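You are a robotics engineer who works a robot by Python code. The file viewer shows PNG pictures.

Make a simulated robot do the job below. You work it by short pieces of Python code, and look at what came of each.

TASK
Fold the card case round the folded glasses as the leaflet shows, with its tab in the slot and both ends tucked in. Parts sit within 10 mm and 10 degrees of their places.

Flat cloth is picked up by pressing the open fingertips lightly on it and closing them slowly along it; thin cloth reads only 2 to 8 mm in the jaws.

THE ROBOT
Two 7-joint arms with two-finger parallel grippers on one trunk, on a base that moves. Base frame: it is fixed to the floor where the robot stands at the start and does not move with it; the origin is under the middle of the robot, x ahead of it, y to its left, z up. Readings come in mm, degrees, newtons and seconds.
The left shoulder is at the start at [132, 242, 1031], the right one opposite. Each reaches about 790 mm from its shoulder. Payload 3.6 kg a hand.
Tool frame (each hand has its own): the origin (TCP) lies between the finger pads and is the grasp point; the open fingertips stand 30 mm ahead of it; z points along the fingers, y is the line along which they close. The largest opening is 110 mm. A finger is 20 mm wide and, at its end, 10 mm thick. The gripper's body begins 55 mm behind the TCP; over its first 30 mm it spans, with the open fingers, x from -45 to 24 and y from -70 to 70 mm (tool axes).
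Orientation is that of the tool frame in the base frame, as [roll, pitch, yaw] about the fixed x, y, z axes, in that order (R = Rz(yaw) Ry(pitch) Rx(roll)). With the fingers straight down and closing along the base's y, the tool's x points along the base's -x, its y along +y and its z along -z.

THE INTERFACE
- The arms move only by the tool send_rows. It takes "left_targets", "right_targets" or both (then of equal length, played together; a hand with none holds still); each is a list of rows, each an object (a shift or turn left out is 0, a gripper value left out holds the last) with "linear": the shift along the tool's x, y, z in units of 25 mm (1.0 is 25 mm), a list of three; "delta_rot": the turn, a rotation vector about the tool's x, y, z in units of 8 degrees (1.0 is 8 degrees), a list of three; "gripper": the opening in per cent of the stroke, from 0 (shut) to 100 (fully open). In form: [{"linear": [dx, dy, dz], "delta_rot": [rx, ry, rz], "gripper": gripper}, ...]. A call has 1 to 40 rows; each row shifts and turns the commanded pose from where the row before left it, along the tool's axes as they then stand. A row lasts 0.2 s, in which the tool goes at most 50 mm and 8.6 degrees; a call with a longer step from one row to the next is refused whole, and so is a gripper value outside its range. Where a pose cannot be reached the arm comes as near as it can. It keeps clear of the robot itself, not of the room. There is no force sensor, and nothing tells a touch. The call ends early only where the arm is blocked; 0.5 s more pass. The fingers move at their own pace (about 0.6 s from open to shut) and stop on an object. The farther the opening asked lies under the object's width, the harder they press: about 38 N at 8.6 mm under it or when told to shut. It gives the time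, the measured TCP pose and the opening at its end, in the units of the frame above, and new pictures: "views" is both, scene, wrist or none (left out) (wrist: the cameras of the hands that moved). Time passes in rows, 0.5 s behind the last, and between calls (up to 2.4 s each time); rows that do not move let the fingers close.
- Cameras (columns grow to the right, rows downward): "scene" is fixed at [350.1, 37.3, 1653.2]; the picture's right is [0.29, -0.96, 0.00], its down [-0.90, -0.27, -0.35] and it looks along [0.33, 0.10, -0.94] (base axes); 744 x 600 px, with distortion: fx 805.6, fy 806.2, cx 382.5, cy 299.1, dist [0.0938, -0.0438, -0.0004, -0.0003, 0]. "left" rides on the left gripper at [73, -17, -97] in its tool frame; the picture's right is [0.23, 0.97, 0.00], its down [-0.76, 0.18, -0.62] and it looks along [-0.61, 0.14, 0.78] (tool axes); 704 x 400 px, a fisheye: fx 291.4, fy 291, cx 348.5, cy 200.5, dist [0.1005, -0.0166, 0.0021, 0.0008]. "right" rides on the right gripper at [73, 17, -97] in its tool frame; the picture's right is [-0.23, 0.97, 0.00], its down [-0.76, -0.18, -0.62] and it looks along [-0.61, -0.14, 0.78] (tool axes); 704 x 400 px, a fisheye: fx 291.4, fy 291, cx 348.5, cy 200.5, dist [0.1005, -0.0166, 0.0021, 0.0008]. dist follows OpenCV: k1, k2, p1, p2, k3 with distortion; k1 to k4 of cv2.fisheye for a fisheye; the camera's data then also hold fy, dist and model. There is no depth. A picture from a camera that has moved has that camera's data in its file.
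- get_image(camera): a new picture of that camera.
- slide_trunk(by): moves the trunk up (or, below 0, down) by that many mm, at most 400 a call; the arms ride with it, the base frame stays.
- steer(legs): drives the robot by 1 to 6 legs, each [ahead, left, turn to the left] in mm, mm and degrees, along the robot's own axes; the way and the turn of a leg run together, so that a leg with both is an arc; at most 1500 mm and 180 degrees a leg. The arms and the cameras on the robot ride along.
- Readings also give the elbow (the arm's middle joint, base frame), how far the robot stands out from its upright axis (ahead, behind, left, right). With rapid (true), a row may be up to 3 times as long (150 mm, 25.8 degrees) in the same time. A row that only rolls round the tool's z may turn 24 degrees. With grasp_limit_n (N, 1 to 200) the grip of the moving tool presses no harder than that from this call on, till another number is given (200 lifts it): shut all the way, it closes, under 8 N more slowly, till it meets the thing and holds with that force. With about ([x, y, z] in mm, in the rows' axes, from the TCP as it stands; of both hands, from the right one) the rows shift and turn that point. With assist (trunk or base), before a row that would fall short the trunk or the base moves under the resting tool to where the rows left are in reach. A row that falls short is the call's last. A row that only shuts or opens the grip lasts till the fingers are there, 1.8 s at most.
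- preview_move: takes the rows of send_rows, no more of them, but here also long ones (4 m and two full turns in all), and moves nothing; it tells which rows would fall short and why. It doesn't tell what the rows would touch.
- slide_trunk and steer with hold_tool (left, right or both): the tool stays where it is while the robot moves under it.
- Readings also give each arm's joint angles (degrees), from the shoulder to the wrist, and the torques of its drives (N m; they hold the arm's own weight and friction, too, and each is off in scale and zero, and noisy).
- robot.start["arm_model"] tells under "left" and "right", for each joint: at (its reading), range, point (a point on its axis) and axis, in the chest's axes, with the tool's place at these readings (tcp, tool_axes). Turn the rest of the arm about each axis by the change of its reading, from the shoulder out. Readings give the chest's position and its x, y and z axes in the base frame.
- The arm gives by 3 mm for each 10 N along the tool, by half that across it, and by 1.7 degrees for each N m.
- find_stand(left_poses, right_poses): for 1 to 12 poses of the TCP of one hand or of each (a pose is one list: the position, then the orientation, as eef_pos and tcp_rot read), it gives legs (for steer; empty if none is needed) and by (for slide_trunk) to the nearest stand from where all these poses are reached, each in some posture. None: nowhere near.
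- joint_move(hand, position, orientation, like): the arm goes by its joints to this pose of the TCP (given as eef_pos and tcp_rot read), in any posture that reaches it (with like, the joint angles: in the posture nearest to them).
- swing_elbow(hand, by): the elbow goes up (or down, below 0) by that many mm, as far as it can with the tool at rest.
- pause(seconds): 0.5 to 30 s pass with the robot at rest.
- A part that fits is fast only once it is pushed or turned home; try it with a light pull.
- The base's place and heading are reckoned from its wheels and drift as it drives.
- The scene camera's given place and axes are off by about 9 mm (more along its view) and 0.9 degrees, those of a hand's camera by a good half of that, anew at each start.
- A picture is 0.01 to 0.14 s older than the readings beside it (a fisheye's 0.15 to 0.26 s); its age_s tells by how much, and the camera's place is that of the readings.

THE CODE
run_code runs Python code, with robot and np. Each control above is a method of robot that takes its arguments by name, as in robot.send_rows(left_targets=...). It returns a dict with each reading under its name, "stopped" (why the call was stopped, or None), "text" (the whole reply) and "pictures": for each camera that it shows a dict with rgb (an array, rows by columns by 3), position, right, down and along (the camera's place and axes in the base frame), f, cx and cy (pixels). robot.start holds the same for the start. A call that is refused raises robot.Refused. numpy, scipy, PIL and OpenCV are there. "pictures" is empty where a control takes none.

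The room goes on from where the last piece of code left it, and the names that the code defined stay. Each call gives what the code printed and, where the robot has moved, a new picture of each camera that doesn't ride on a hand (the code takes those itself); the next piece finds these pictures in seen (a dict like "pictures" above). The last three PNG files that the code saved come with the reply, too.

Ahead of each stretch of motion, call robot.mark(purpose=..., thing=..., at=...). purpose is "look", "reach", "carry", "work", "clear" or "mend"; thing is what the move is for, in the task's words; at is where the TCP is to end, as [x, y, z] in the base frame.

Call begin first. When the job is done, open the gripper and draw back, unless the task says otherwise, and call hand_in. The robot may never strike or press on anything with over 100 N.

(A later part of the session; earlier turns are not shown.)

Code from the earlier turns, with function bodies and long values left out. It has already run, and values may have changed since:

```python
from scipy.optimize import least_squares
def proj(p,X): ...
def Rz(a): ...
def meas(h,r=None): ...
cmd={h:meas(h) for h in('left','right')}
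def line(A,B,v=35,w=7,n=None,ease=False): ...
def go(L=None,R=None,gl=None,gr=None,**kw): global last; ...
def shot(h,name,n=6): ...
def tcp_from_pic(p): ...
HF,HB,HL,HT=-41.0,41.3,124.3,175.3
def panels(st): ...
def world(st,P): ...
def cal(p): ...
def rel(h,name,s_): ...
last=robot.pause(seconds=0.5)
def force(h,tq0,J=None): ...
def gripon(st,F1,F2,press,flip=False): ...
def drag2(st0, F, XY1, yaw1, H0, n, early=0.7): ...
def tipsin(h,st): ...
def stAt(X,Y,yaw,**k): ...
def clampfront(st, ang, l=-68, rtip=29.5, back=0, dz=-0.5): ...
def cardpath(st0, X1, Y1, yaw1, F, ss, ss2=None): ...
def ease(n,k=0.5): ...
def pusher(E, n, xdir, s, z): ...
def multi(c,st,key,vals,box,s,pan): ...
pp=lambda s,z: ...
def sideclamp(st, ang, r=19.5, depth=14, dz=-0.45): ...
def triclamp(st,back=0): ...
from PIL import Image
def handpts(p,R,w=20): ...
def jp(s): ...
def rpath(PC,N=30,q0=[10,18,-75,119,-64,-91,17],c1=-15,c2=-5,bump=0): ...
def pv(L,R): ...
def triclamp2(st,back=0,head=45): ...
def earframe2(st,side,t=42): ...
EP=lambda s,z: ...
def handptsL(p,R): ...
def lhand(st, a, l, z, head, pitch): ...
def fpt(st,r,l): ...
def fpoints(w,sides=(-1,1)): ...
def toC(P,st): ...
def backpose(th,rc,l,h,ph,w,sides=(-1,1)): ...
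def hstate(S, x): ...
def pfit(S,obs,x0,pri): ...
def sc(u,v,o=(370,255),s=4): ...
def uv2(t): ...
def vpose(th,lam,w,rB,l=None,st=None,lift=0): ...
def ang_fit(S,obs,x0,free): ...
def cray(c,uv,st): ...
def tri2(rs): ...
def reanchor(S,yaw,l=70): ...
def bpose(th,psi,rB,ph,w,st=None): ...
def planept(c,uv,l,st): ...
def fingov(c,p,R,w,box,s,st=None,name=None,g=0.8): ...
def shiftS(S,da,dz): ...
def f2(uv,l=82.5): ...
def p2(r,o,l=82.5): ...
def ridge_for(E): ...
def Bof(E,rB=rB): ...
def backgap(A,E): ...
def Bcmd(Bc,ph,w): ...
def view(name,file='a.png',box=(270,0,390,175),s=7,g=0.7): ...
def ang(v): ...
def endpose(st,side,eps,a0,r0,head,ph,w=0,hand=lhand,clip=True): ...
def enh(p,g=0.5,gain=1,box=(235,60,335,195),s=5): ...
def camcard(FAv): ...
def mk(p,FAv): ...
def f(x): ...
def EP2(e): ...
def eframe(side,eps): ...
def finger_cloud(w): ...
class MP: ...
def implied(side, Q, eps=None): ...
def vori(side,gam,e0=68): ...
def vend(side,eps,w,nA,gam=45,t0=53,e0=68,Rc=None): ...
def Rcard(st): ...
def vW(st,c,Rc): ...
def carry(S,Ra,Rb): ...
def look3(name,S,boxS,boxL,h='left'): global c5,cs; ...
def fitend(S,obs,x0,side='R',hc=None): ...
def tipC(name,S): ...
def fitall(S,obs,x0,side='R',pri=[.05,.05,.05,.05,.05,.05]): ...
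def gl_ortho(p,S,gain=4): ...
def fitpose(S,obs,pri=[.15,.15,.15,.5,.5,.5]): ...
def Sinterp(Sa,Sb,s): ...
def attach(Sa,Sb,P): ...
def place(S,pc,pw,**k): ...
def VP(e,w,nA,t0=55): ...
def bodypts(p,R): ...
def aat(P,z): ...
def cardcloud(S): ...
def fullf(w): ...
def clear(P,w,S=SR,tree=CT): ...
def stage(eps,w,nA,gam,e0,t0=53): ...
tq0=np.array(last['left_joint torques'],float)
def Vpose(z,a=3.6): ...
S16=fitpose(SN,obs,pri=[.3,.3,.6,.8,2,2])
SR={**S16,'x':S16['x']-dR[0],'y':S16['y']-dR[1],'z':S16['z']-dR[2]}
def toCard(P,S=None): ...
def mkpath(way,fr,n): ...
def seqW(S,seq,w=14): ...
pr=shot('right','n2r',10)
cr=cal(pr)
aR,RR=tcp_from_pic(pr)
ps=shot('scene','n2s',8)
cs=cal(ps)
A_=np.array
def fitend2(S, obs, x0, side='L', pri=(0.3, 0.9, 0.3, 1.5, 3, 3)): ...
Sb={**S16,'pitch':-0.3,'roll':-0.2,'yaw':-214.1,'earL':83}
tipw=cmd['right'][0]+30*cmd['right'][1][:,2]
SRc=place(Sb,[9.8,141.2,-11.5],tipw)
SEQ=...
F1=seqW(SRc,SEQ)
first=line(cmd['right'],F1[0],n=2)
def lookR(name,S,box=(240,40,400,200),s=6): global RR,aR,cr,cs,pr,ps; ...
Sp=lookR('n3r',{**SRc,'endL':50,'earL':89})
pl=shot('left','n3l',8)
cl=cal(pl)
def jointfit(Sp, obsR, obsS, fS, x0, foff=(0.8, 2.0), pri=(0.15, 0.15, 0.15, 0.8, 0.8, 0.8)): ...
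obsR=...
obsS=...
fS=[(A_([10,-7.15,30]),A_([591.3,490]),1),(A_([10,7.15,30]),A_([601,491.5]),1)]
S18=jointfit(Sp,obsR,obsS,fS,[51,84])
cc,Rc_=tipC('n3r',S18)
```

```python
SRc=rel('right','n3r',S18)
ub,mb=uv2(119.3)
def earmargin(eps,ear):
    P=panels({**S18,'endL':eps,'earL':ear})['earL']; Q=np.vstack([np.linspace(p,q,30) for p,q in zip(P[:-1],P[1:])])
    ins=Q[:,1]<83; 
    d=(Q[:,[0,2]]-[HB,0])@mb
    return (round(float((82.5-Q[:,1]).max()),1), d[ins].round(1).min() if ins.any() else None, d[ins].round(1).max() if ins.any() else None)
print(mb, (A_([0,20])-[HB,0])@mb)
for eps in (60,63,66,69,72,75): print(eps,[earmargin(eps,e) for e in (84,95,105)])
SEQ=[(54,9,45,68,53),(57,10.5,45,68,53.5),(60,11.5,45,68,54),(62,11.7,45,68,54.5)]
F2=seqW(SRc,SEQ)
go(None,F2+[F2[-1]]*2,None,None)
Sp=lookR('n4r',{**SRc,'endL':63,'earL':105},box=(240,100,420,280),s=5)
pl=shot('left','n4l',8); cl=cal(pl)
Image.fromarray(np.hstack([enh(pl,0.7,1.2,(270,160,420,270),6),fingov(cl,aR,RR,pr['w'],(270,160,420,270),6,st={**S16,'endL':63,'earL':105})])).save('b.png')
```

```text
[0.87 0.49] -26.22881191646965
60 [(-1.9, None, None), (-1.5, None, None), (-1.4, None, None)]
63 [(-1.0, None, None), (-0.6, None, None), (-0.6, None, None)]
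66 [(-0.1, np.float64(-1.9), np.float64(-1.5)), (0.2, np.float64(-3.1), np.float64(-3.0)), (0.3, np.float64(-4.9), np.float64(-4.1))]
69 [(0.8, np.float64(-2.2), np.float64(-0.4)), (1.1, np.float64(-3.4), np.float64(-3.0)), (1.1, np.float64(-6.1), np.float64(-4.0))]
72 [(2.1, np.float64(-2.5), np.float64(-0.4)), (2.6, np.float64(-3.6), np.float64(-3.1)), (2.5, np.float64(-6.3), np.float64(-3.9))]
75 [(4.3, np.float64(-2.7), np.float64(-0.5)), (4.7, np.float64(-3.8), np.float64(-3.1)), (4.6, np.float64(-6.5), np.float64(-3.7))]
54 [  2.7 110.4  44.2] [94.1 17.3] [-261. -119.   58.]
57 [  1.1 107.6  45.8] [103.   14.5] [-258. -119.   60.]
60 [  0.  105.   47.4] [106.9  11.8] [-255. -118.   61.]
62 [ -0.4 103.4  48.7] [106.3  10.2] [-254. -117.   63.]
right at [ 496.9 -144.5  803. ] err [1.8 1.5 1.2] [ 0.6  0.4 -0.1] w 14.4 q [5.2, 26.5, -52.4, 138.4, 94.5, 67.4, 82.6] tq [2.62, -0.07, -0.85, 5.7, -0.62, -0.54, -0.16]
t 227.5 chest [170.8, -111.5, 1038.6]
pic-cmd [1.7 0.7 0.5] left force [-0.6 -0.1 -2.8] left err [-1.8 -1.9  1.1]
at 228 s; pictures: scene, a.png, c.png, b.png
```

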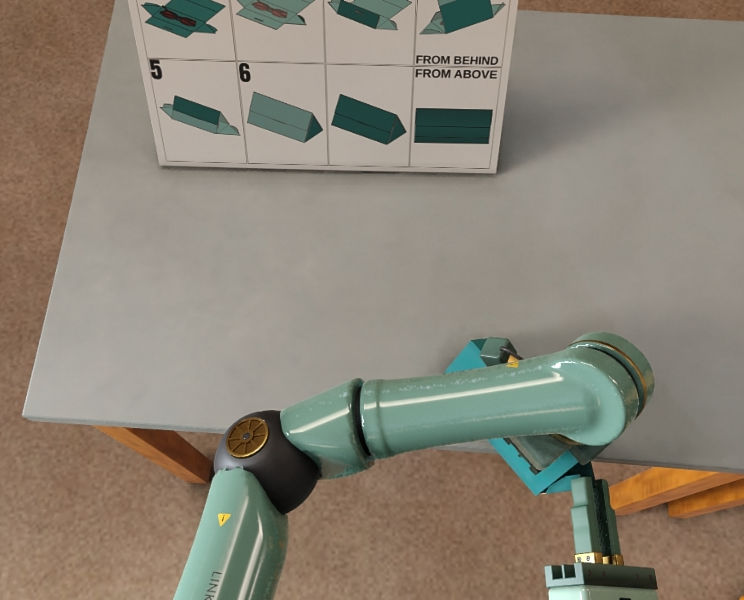

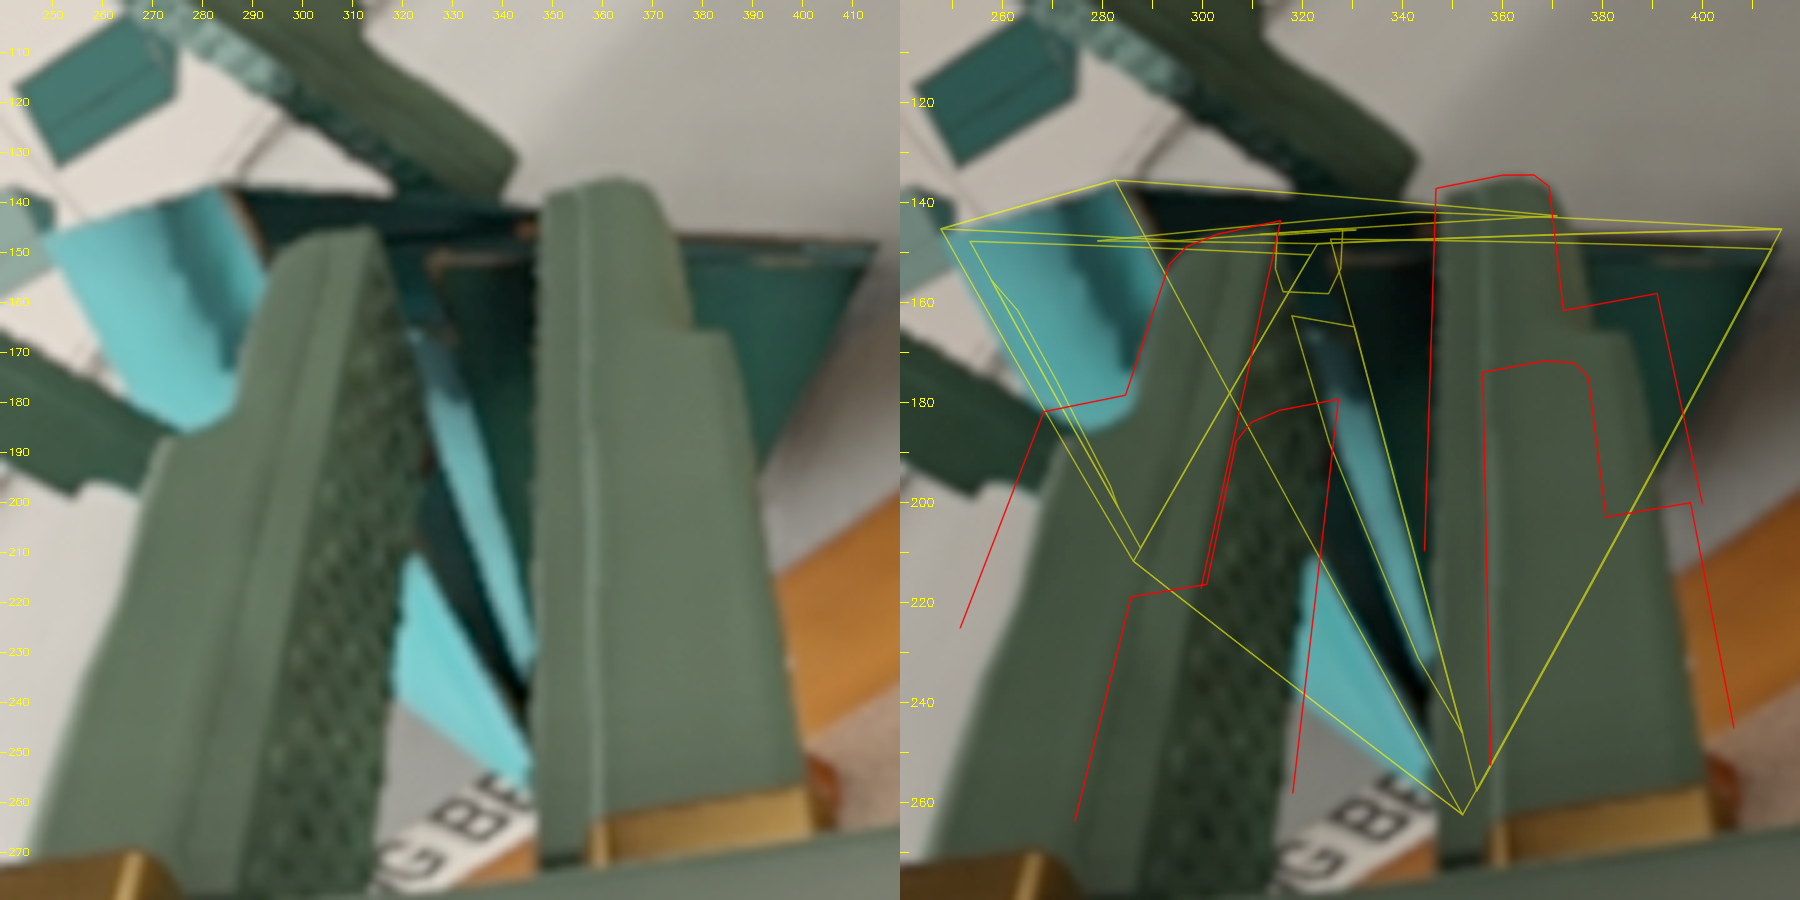

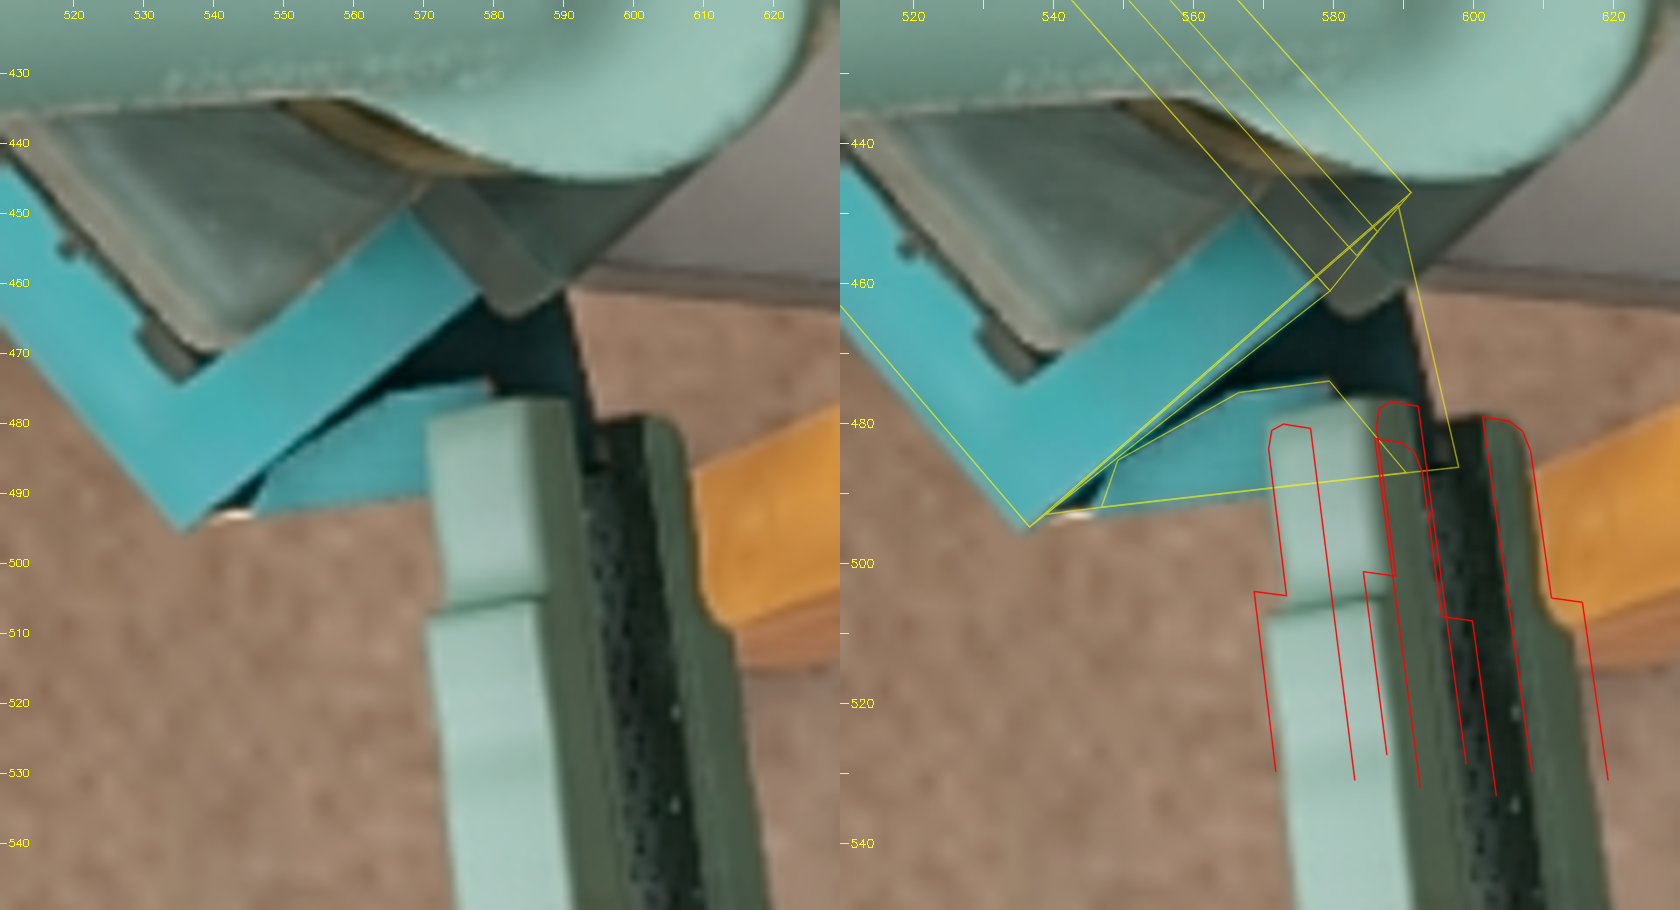

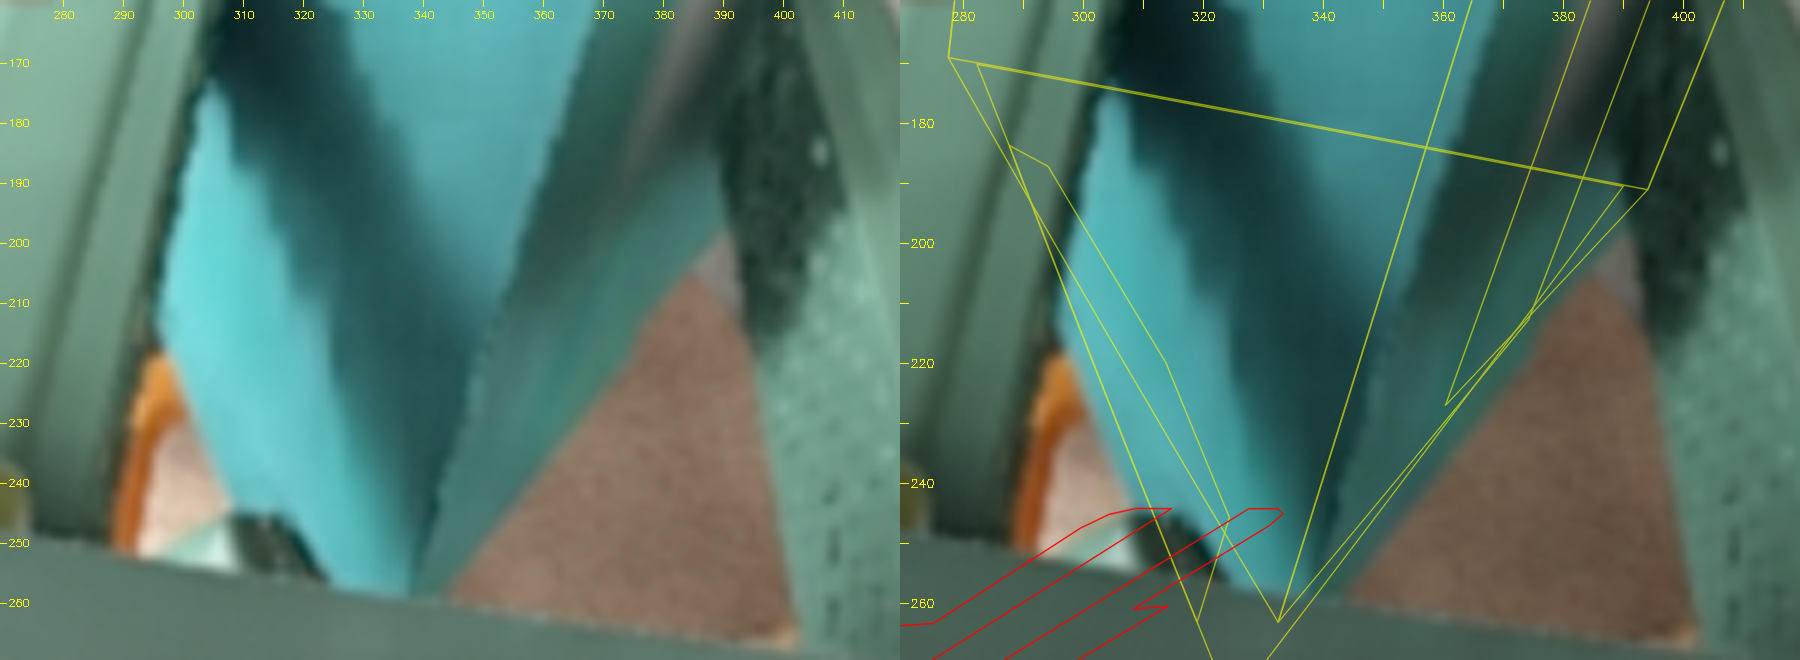

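```python
SEQ=[(65.5,12,45,68,55),(69,12,45,68,55),(72,12,45,68,55),(74,12,45,68,55)]
F3=seqW(SRc,SEQ)
tqR=np.array(last['right_joint torques'],float)
go(None,F3+[F3[-1]]*1,None,None)
print('right force',force('right',tqR).round(1))
Sp=lookR('n5r',{**SRc,'endL':75,'earL':103},box=(240,100,420,280),s=5)
pl=shot('left','n5l',8); cl=cal(pl)
Image.fromarray(np.hstack([enh(pl,0.7,1.2,(270,160,420,270),6),fingov(cl,aR,RR,pr['w'],(270,160,420,270),6,st={**S16,'endL':75,'earL':103})])).save('b.png')
```

```text
65.5 [ -0.9 100.6  50.5] [105.7   7.4] [-252. -115.   64.]
69 [-0.9 97.7 51.7] [103.8   4.6] [-250. -113.   66.]
72 [-0.9 95.6 52.4] [103.2   2.6] [-248. -112.   66.]
74 [-0.9 94.2 52.9] [102.8   1.3] [-247. -111.   67.]
right at [ 501.9 -138.   805.6] err [ 1.3  0.8 -0.4] [ 0.5 -0.1 -0. ] w 14.2 q [6.7, 24.8, -52.4, 137.7, 95.4, 67.6, 81.0] tq [2.46, -0.51, -1.16, 5.61, -0.56, -0.69, -0.13]
t 229.1 chest [170.9, -111.5, 1038.6]
right force [-0.3  1.   0. ]
pic-cmd [ 1.2 -0.4  1.1] left force [-0.1 -0.5 -2.6] left err [-1.9 -1.9  1. ]
at 229 s; pictures: scene, a.png, c.png, b.png
```

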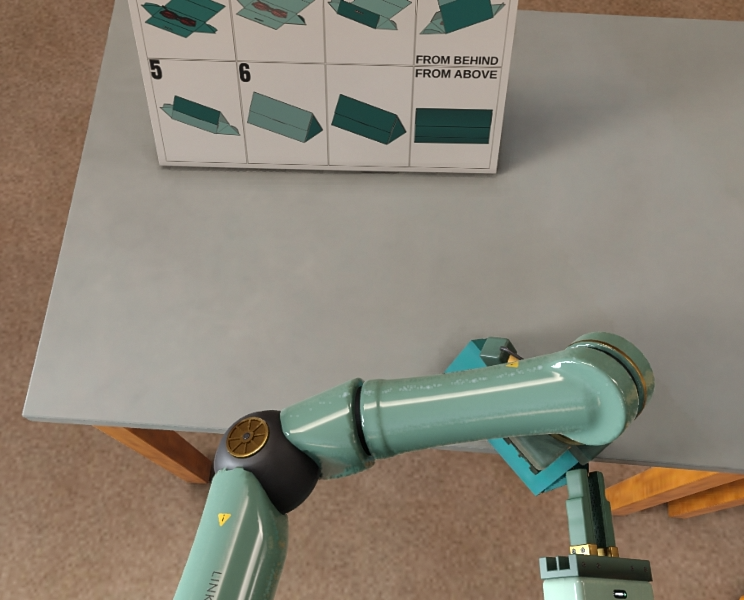

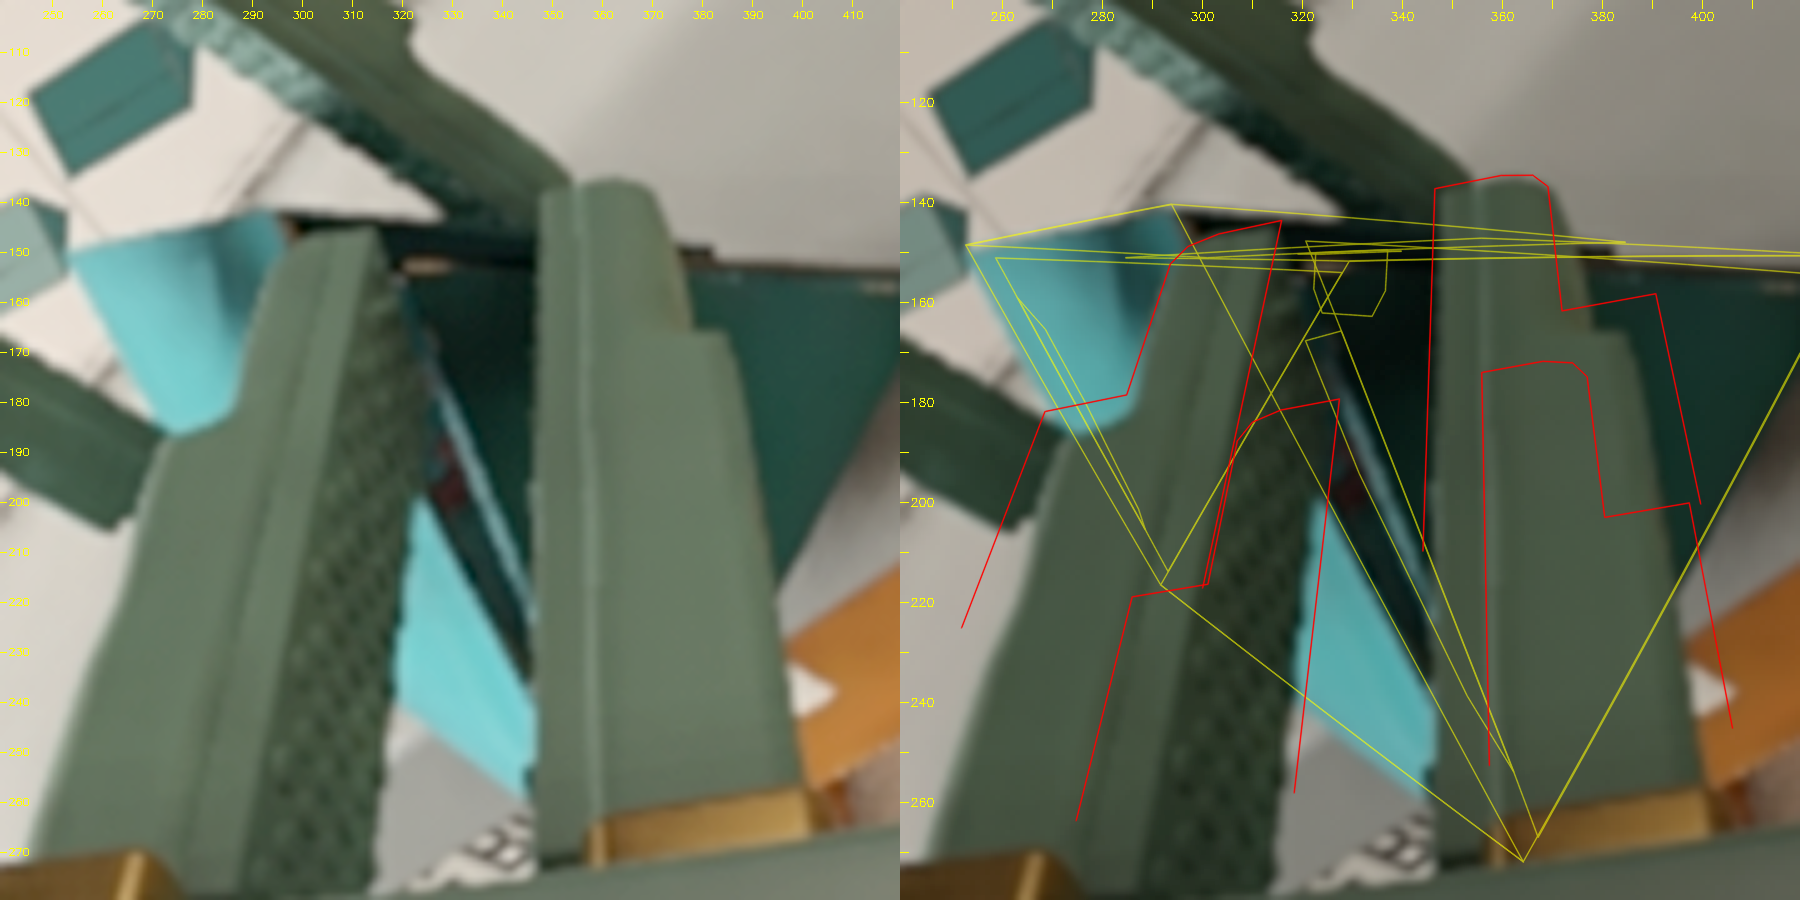

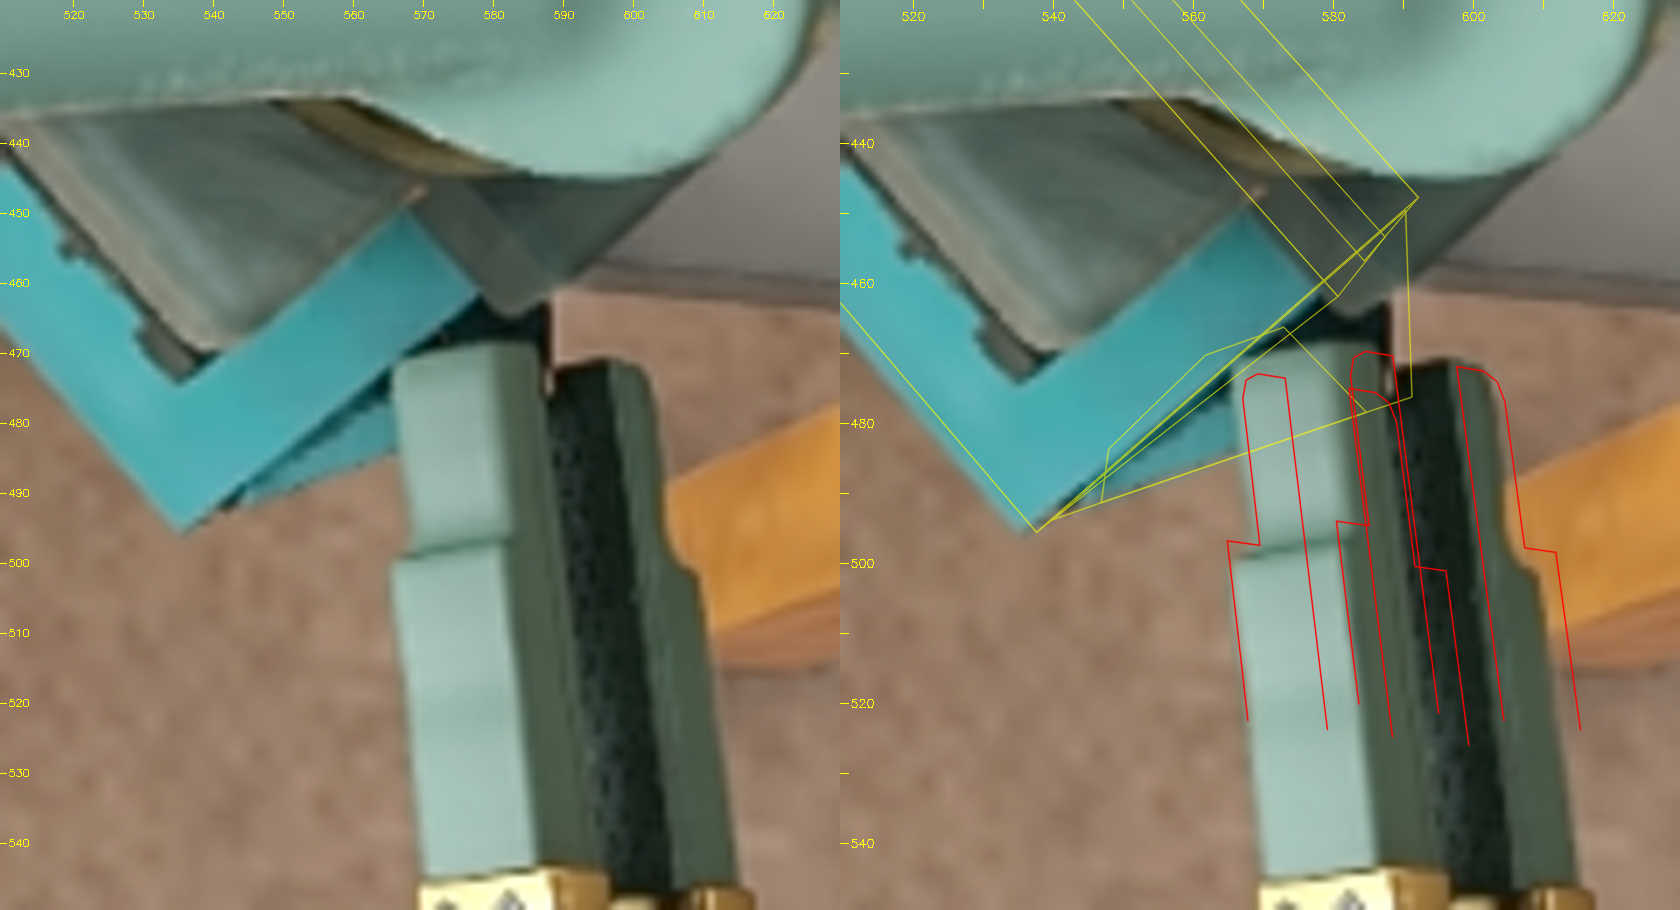

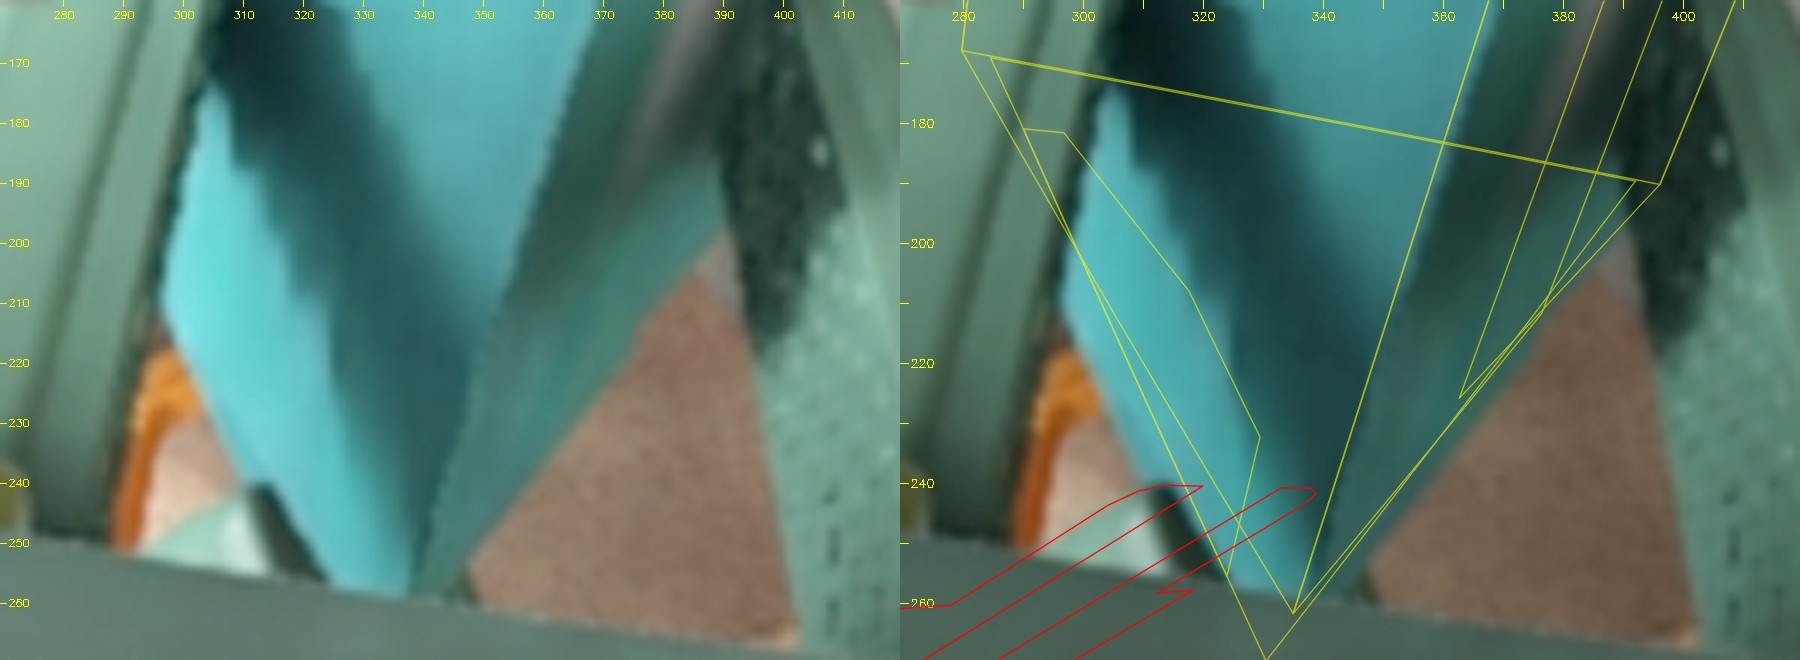

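```python
def seq2(S,seq):
    out=[]
    for eps,w,nA,t0 in seq:
        c,Rc,im=vend(1,eps,w,nA,gam=45,e0=68,t0=t0); out.append(vW(S,c,Rc)); print(eps,w,c.round(1),im)
    return out
F4=seq2(SRc,[(74.5,14,8,54),(75,14,4.5,52),(75.5,18,3.5,50)])
go(None,F4+[F4[-1]]*2,None,[14,14,14,18,18])
print('right force',force('right',tqR).round(1))
Sp=lookR('n6r',{**SRc,'endL':76.5,'earL':84},box=(240,100,440,280),s=4)
pl=shot('left','n6l',8); cl=cal(pl)
Image.fromarray(np.hstack([enh(pl,0.7,1.2,(270,160,420,270),6),fingov(cl,aR,RR,pr['w'],(270,160,420,270),6,st={**S16,'endL':76.5,'earL':84})])).save('b.png')
```

```text
74.5 14 [ 3.1 94.2 54.1] [76.3  3.2]
75 14 [ 7.1 93.8 54.2] [59.   4.8]
75.5 18 [10.2 92.1 54.3] [49.1  7.2]
right at [ 494.7 -129.9  808.9] err [2.1 0.9 1.5] [ 0.5 -0.1 -0.1] w 18.2 q [75.8, 26.3, -120.7, 137.7, 63.1, 159.3, 63.2] tq [9.51, -1.0, 1.57, 3.41, -0.62, -0.73, -0.07]
t 232.1 chest [170.9, -111.4, 1038.6]
right force [18.  12.2 -1.6]
pic-cmd [-0.8  0.8  2.6] left force [-0.3 -0.7 -3. ] left err [-2.  -1.2  0.5]
at 232 s; pictures: scene, a.png, c.png, b.png
```

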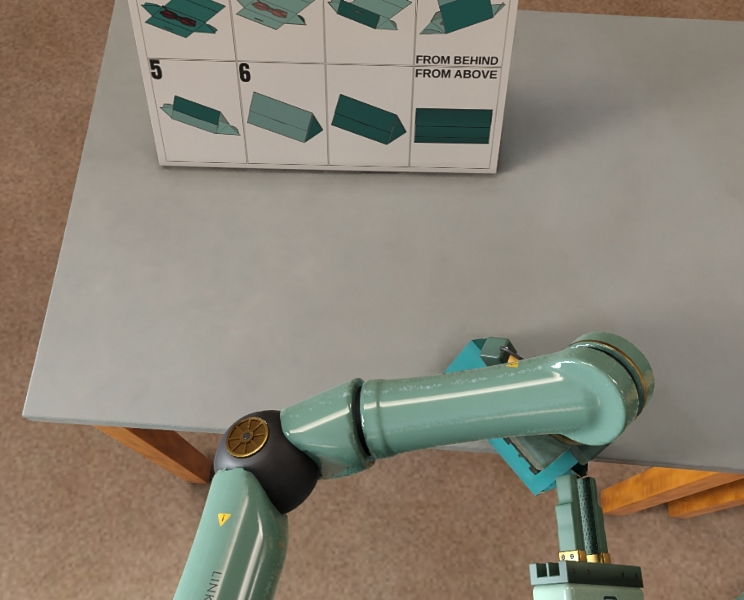

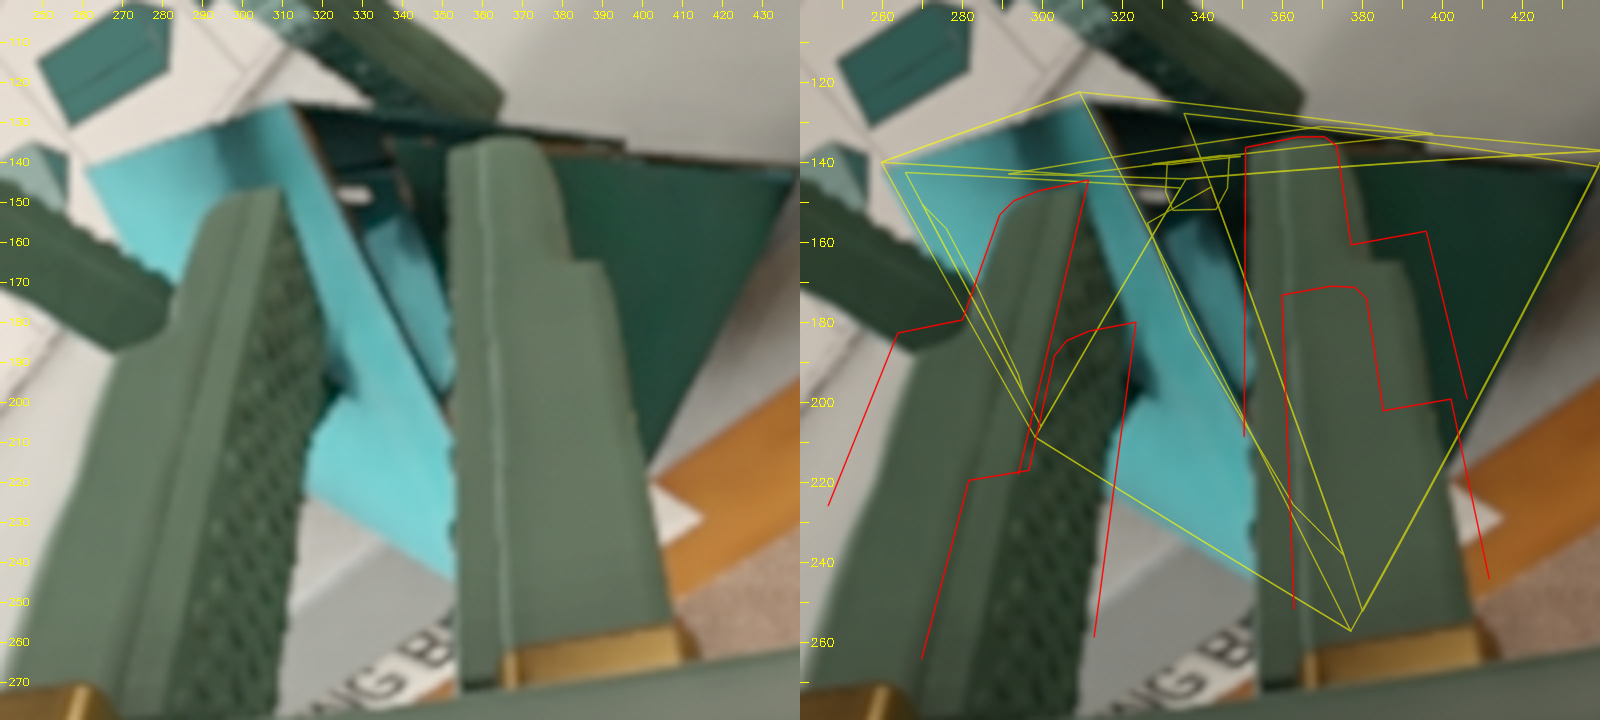

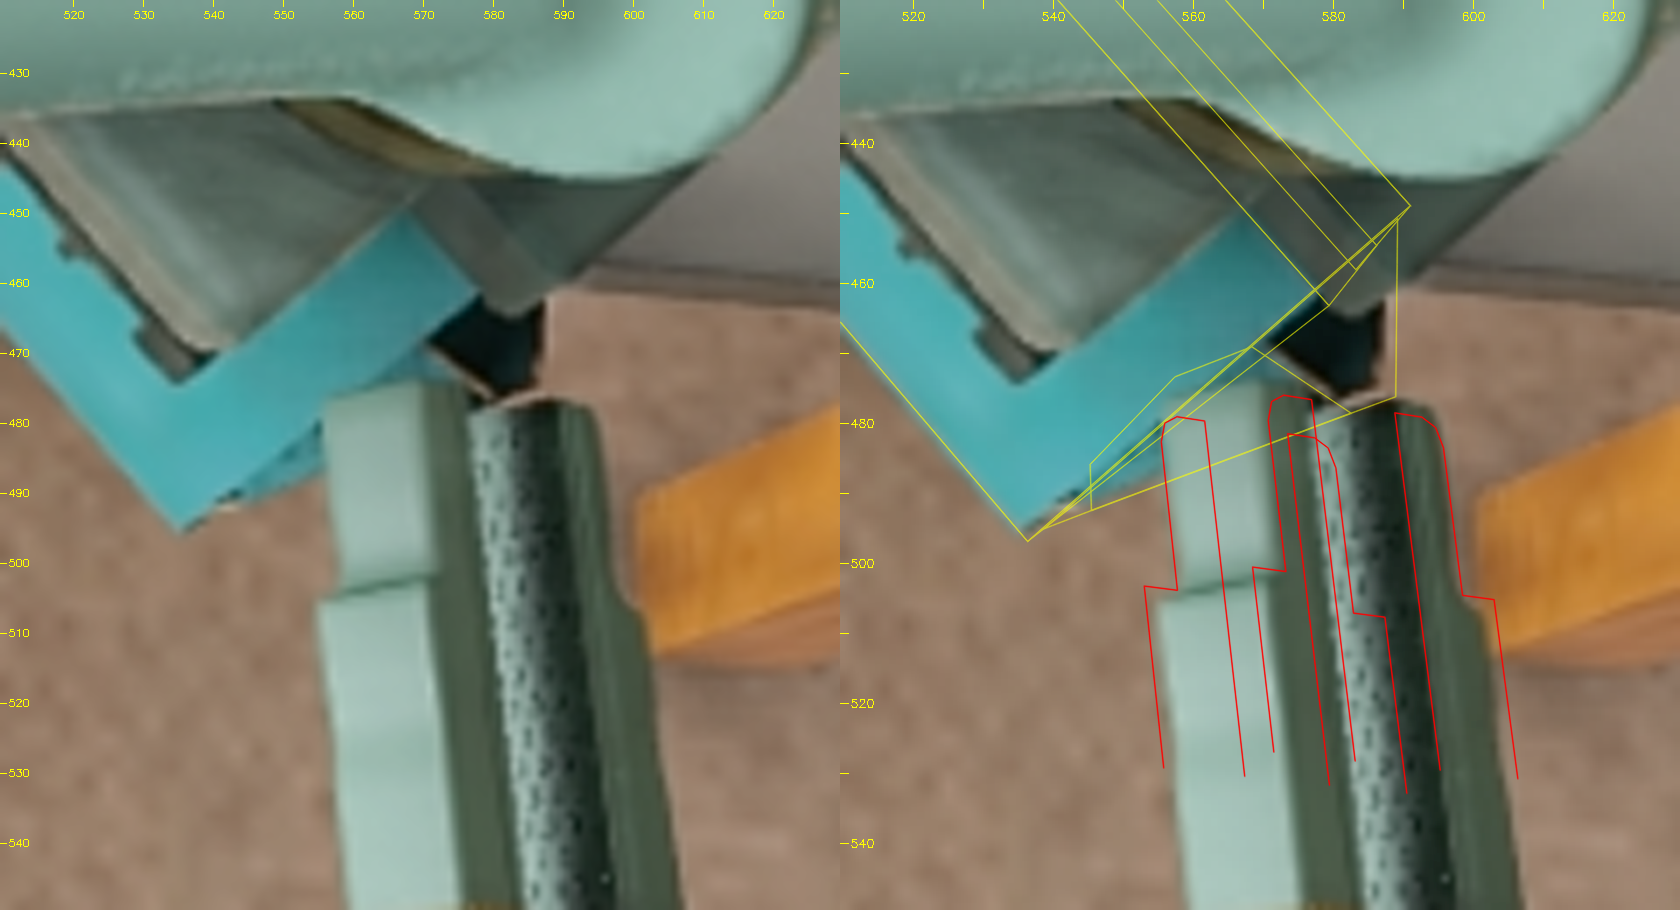

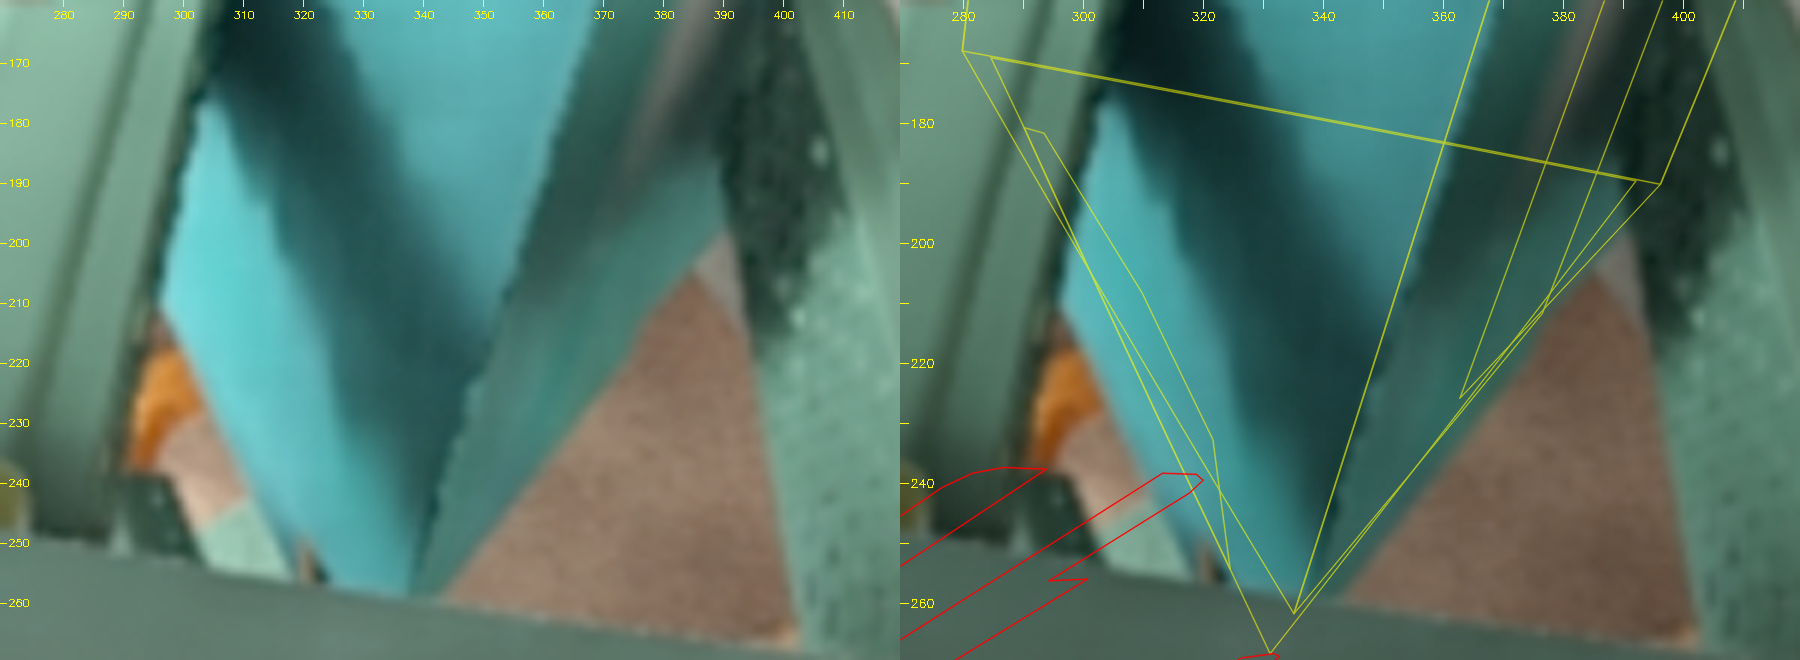

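```python
F5=seq2(SRc,[(79,18,3,49),(82.5,18,3,48.5),(86,18,3,48),(89,18,3,48),(91,18,3,48)])
print(pv(None,F5))
tqR=np.array(last['right_joint torques'],float); qprev=np.array(last['right_joint angles'])
go(None,F5+[F5[-1]],None,None)
print('right force',force('right',tqR).round(1))
Sp=lookR('n7r',{**SRc,'endL':91,'earL':84},box=(250,100,470,290),s=4)
pl=shot('left','n7l',8); cl=cal(pl)
Image.fromarray(np.hstack([enh(pl,0.7,1.2,(270,160,420,270),6),fingov(cl,aR,RR,pr['w'],(270,160,420,270),6,st={**S16,'endL':91,'earL':84})])).save('b.png')
```

```text
79 18 [11.1 89.5 54.4] [44.1  7.6]
82.5 18 [11.4 86.9 54.5] [41.6  7.6]
86 18 [11.6 84.4 54.5] [39.4  7.1]
89 18 [11.6 82.3 54.7] [37.9  5.7]
91 18 [11.6 80.8 54.8] [36.2  4.8]
every row is in reach
right at [ 499.4 -120.1  807.9] err [ 1.6  0.5 -0.1] [ 0.4  0.1 -0.4] w 18.1 q [72.8, 26.7, -116.1, 136.0, 71.3, 149.6, 69.1] tq [9.97, -1.11, 2.08, 3.71, -0.79, -0.87, -0.08]
t 233.6 chest [170.8, -111.5, 1039.0]
right force [0.3 0.1 1. ]
pic-cmd [ 0.8 -0.3 -0.2] left force [-0.7 -1.7 -2.7] left err [-1.8 -0.9  0.5]
at 234 s; pictures: scene, a.png, c.png, b.png
```

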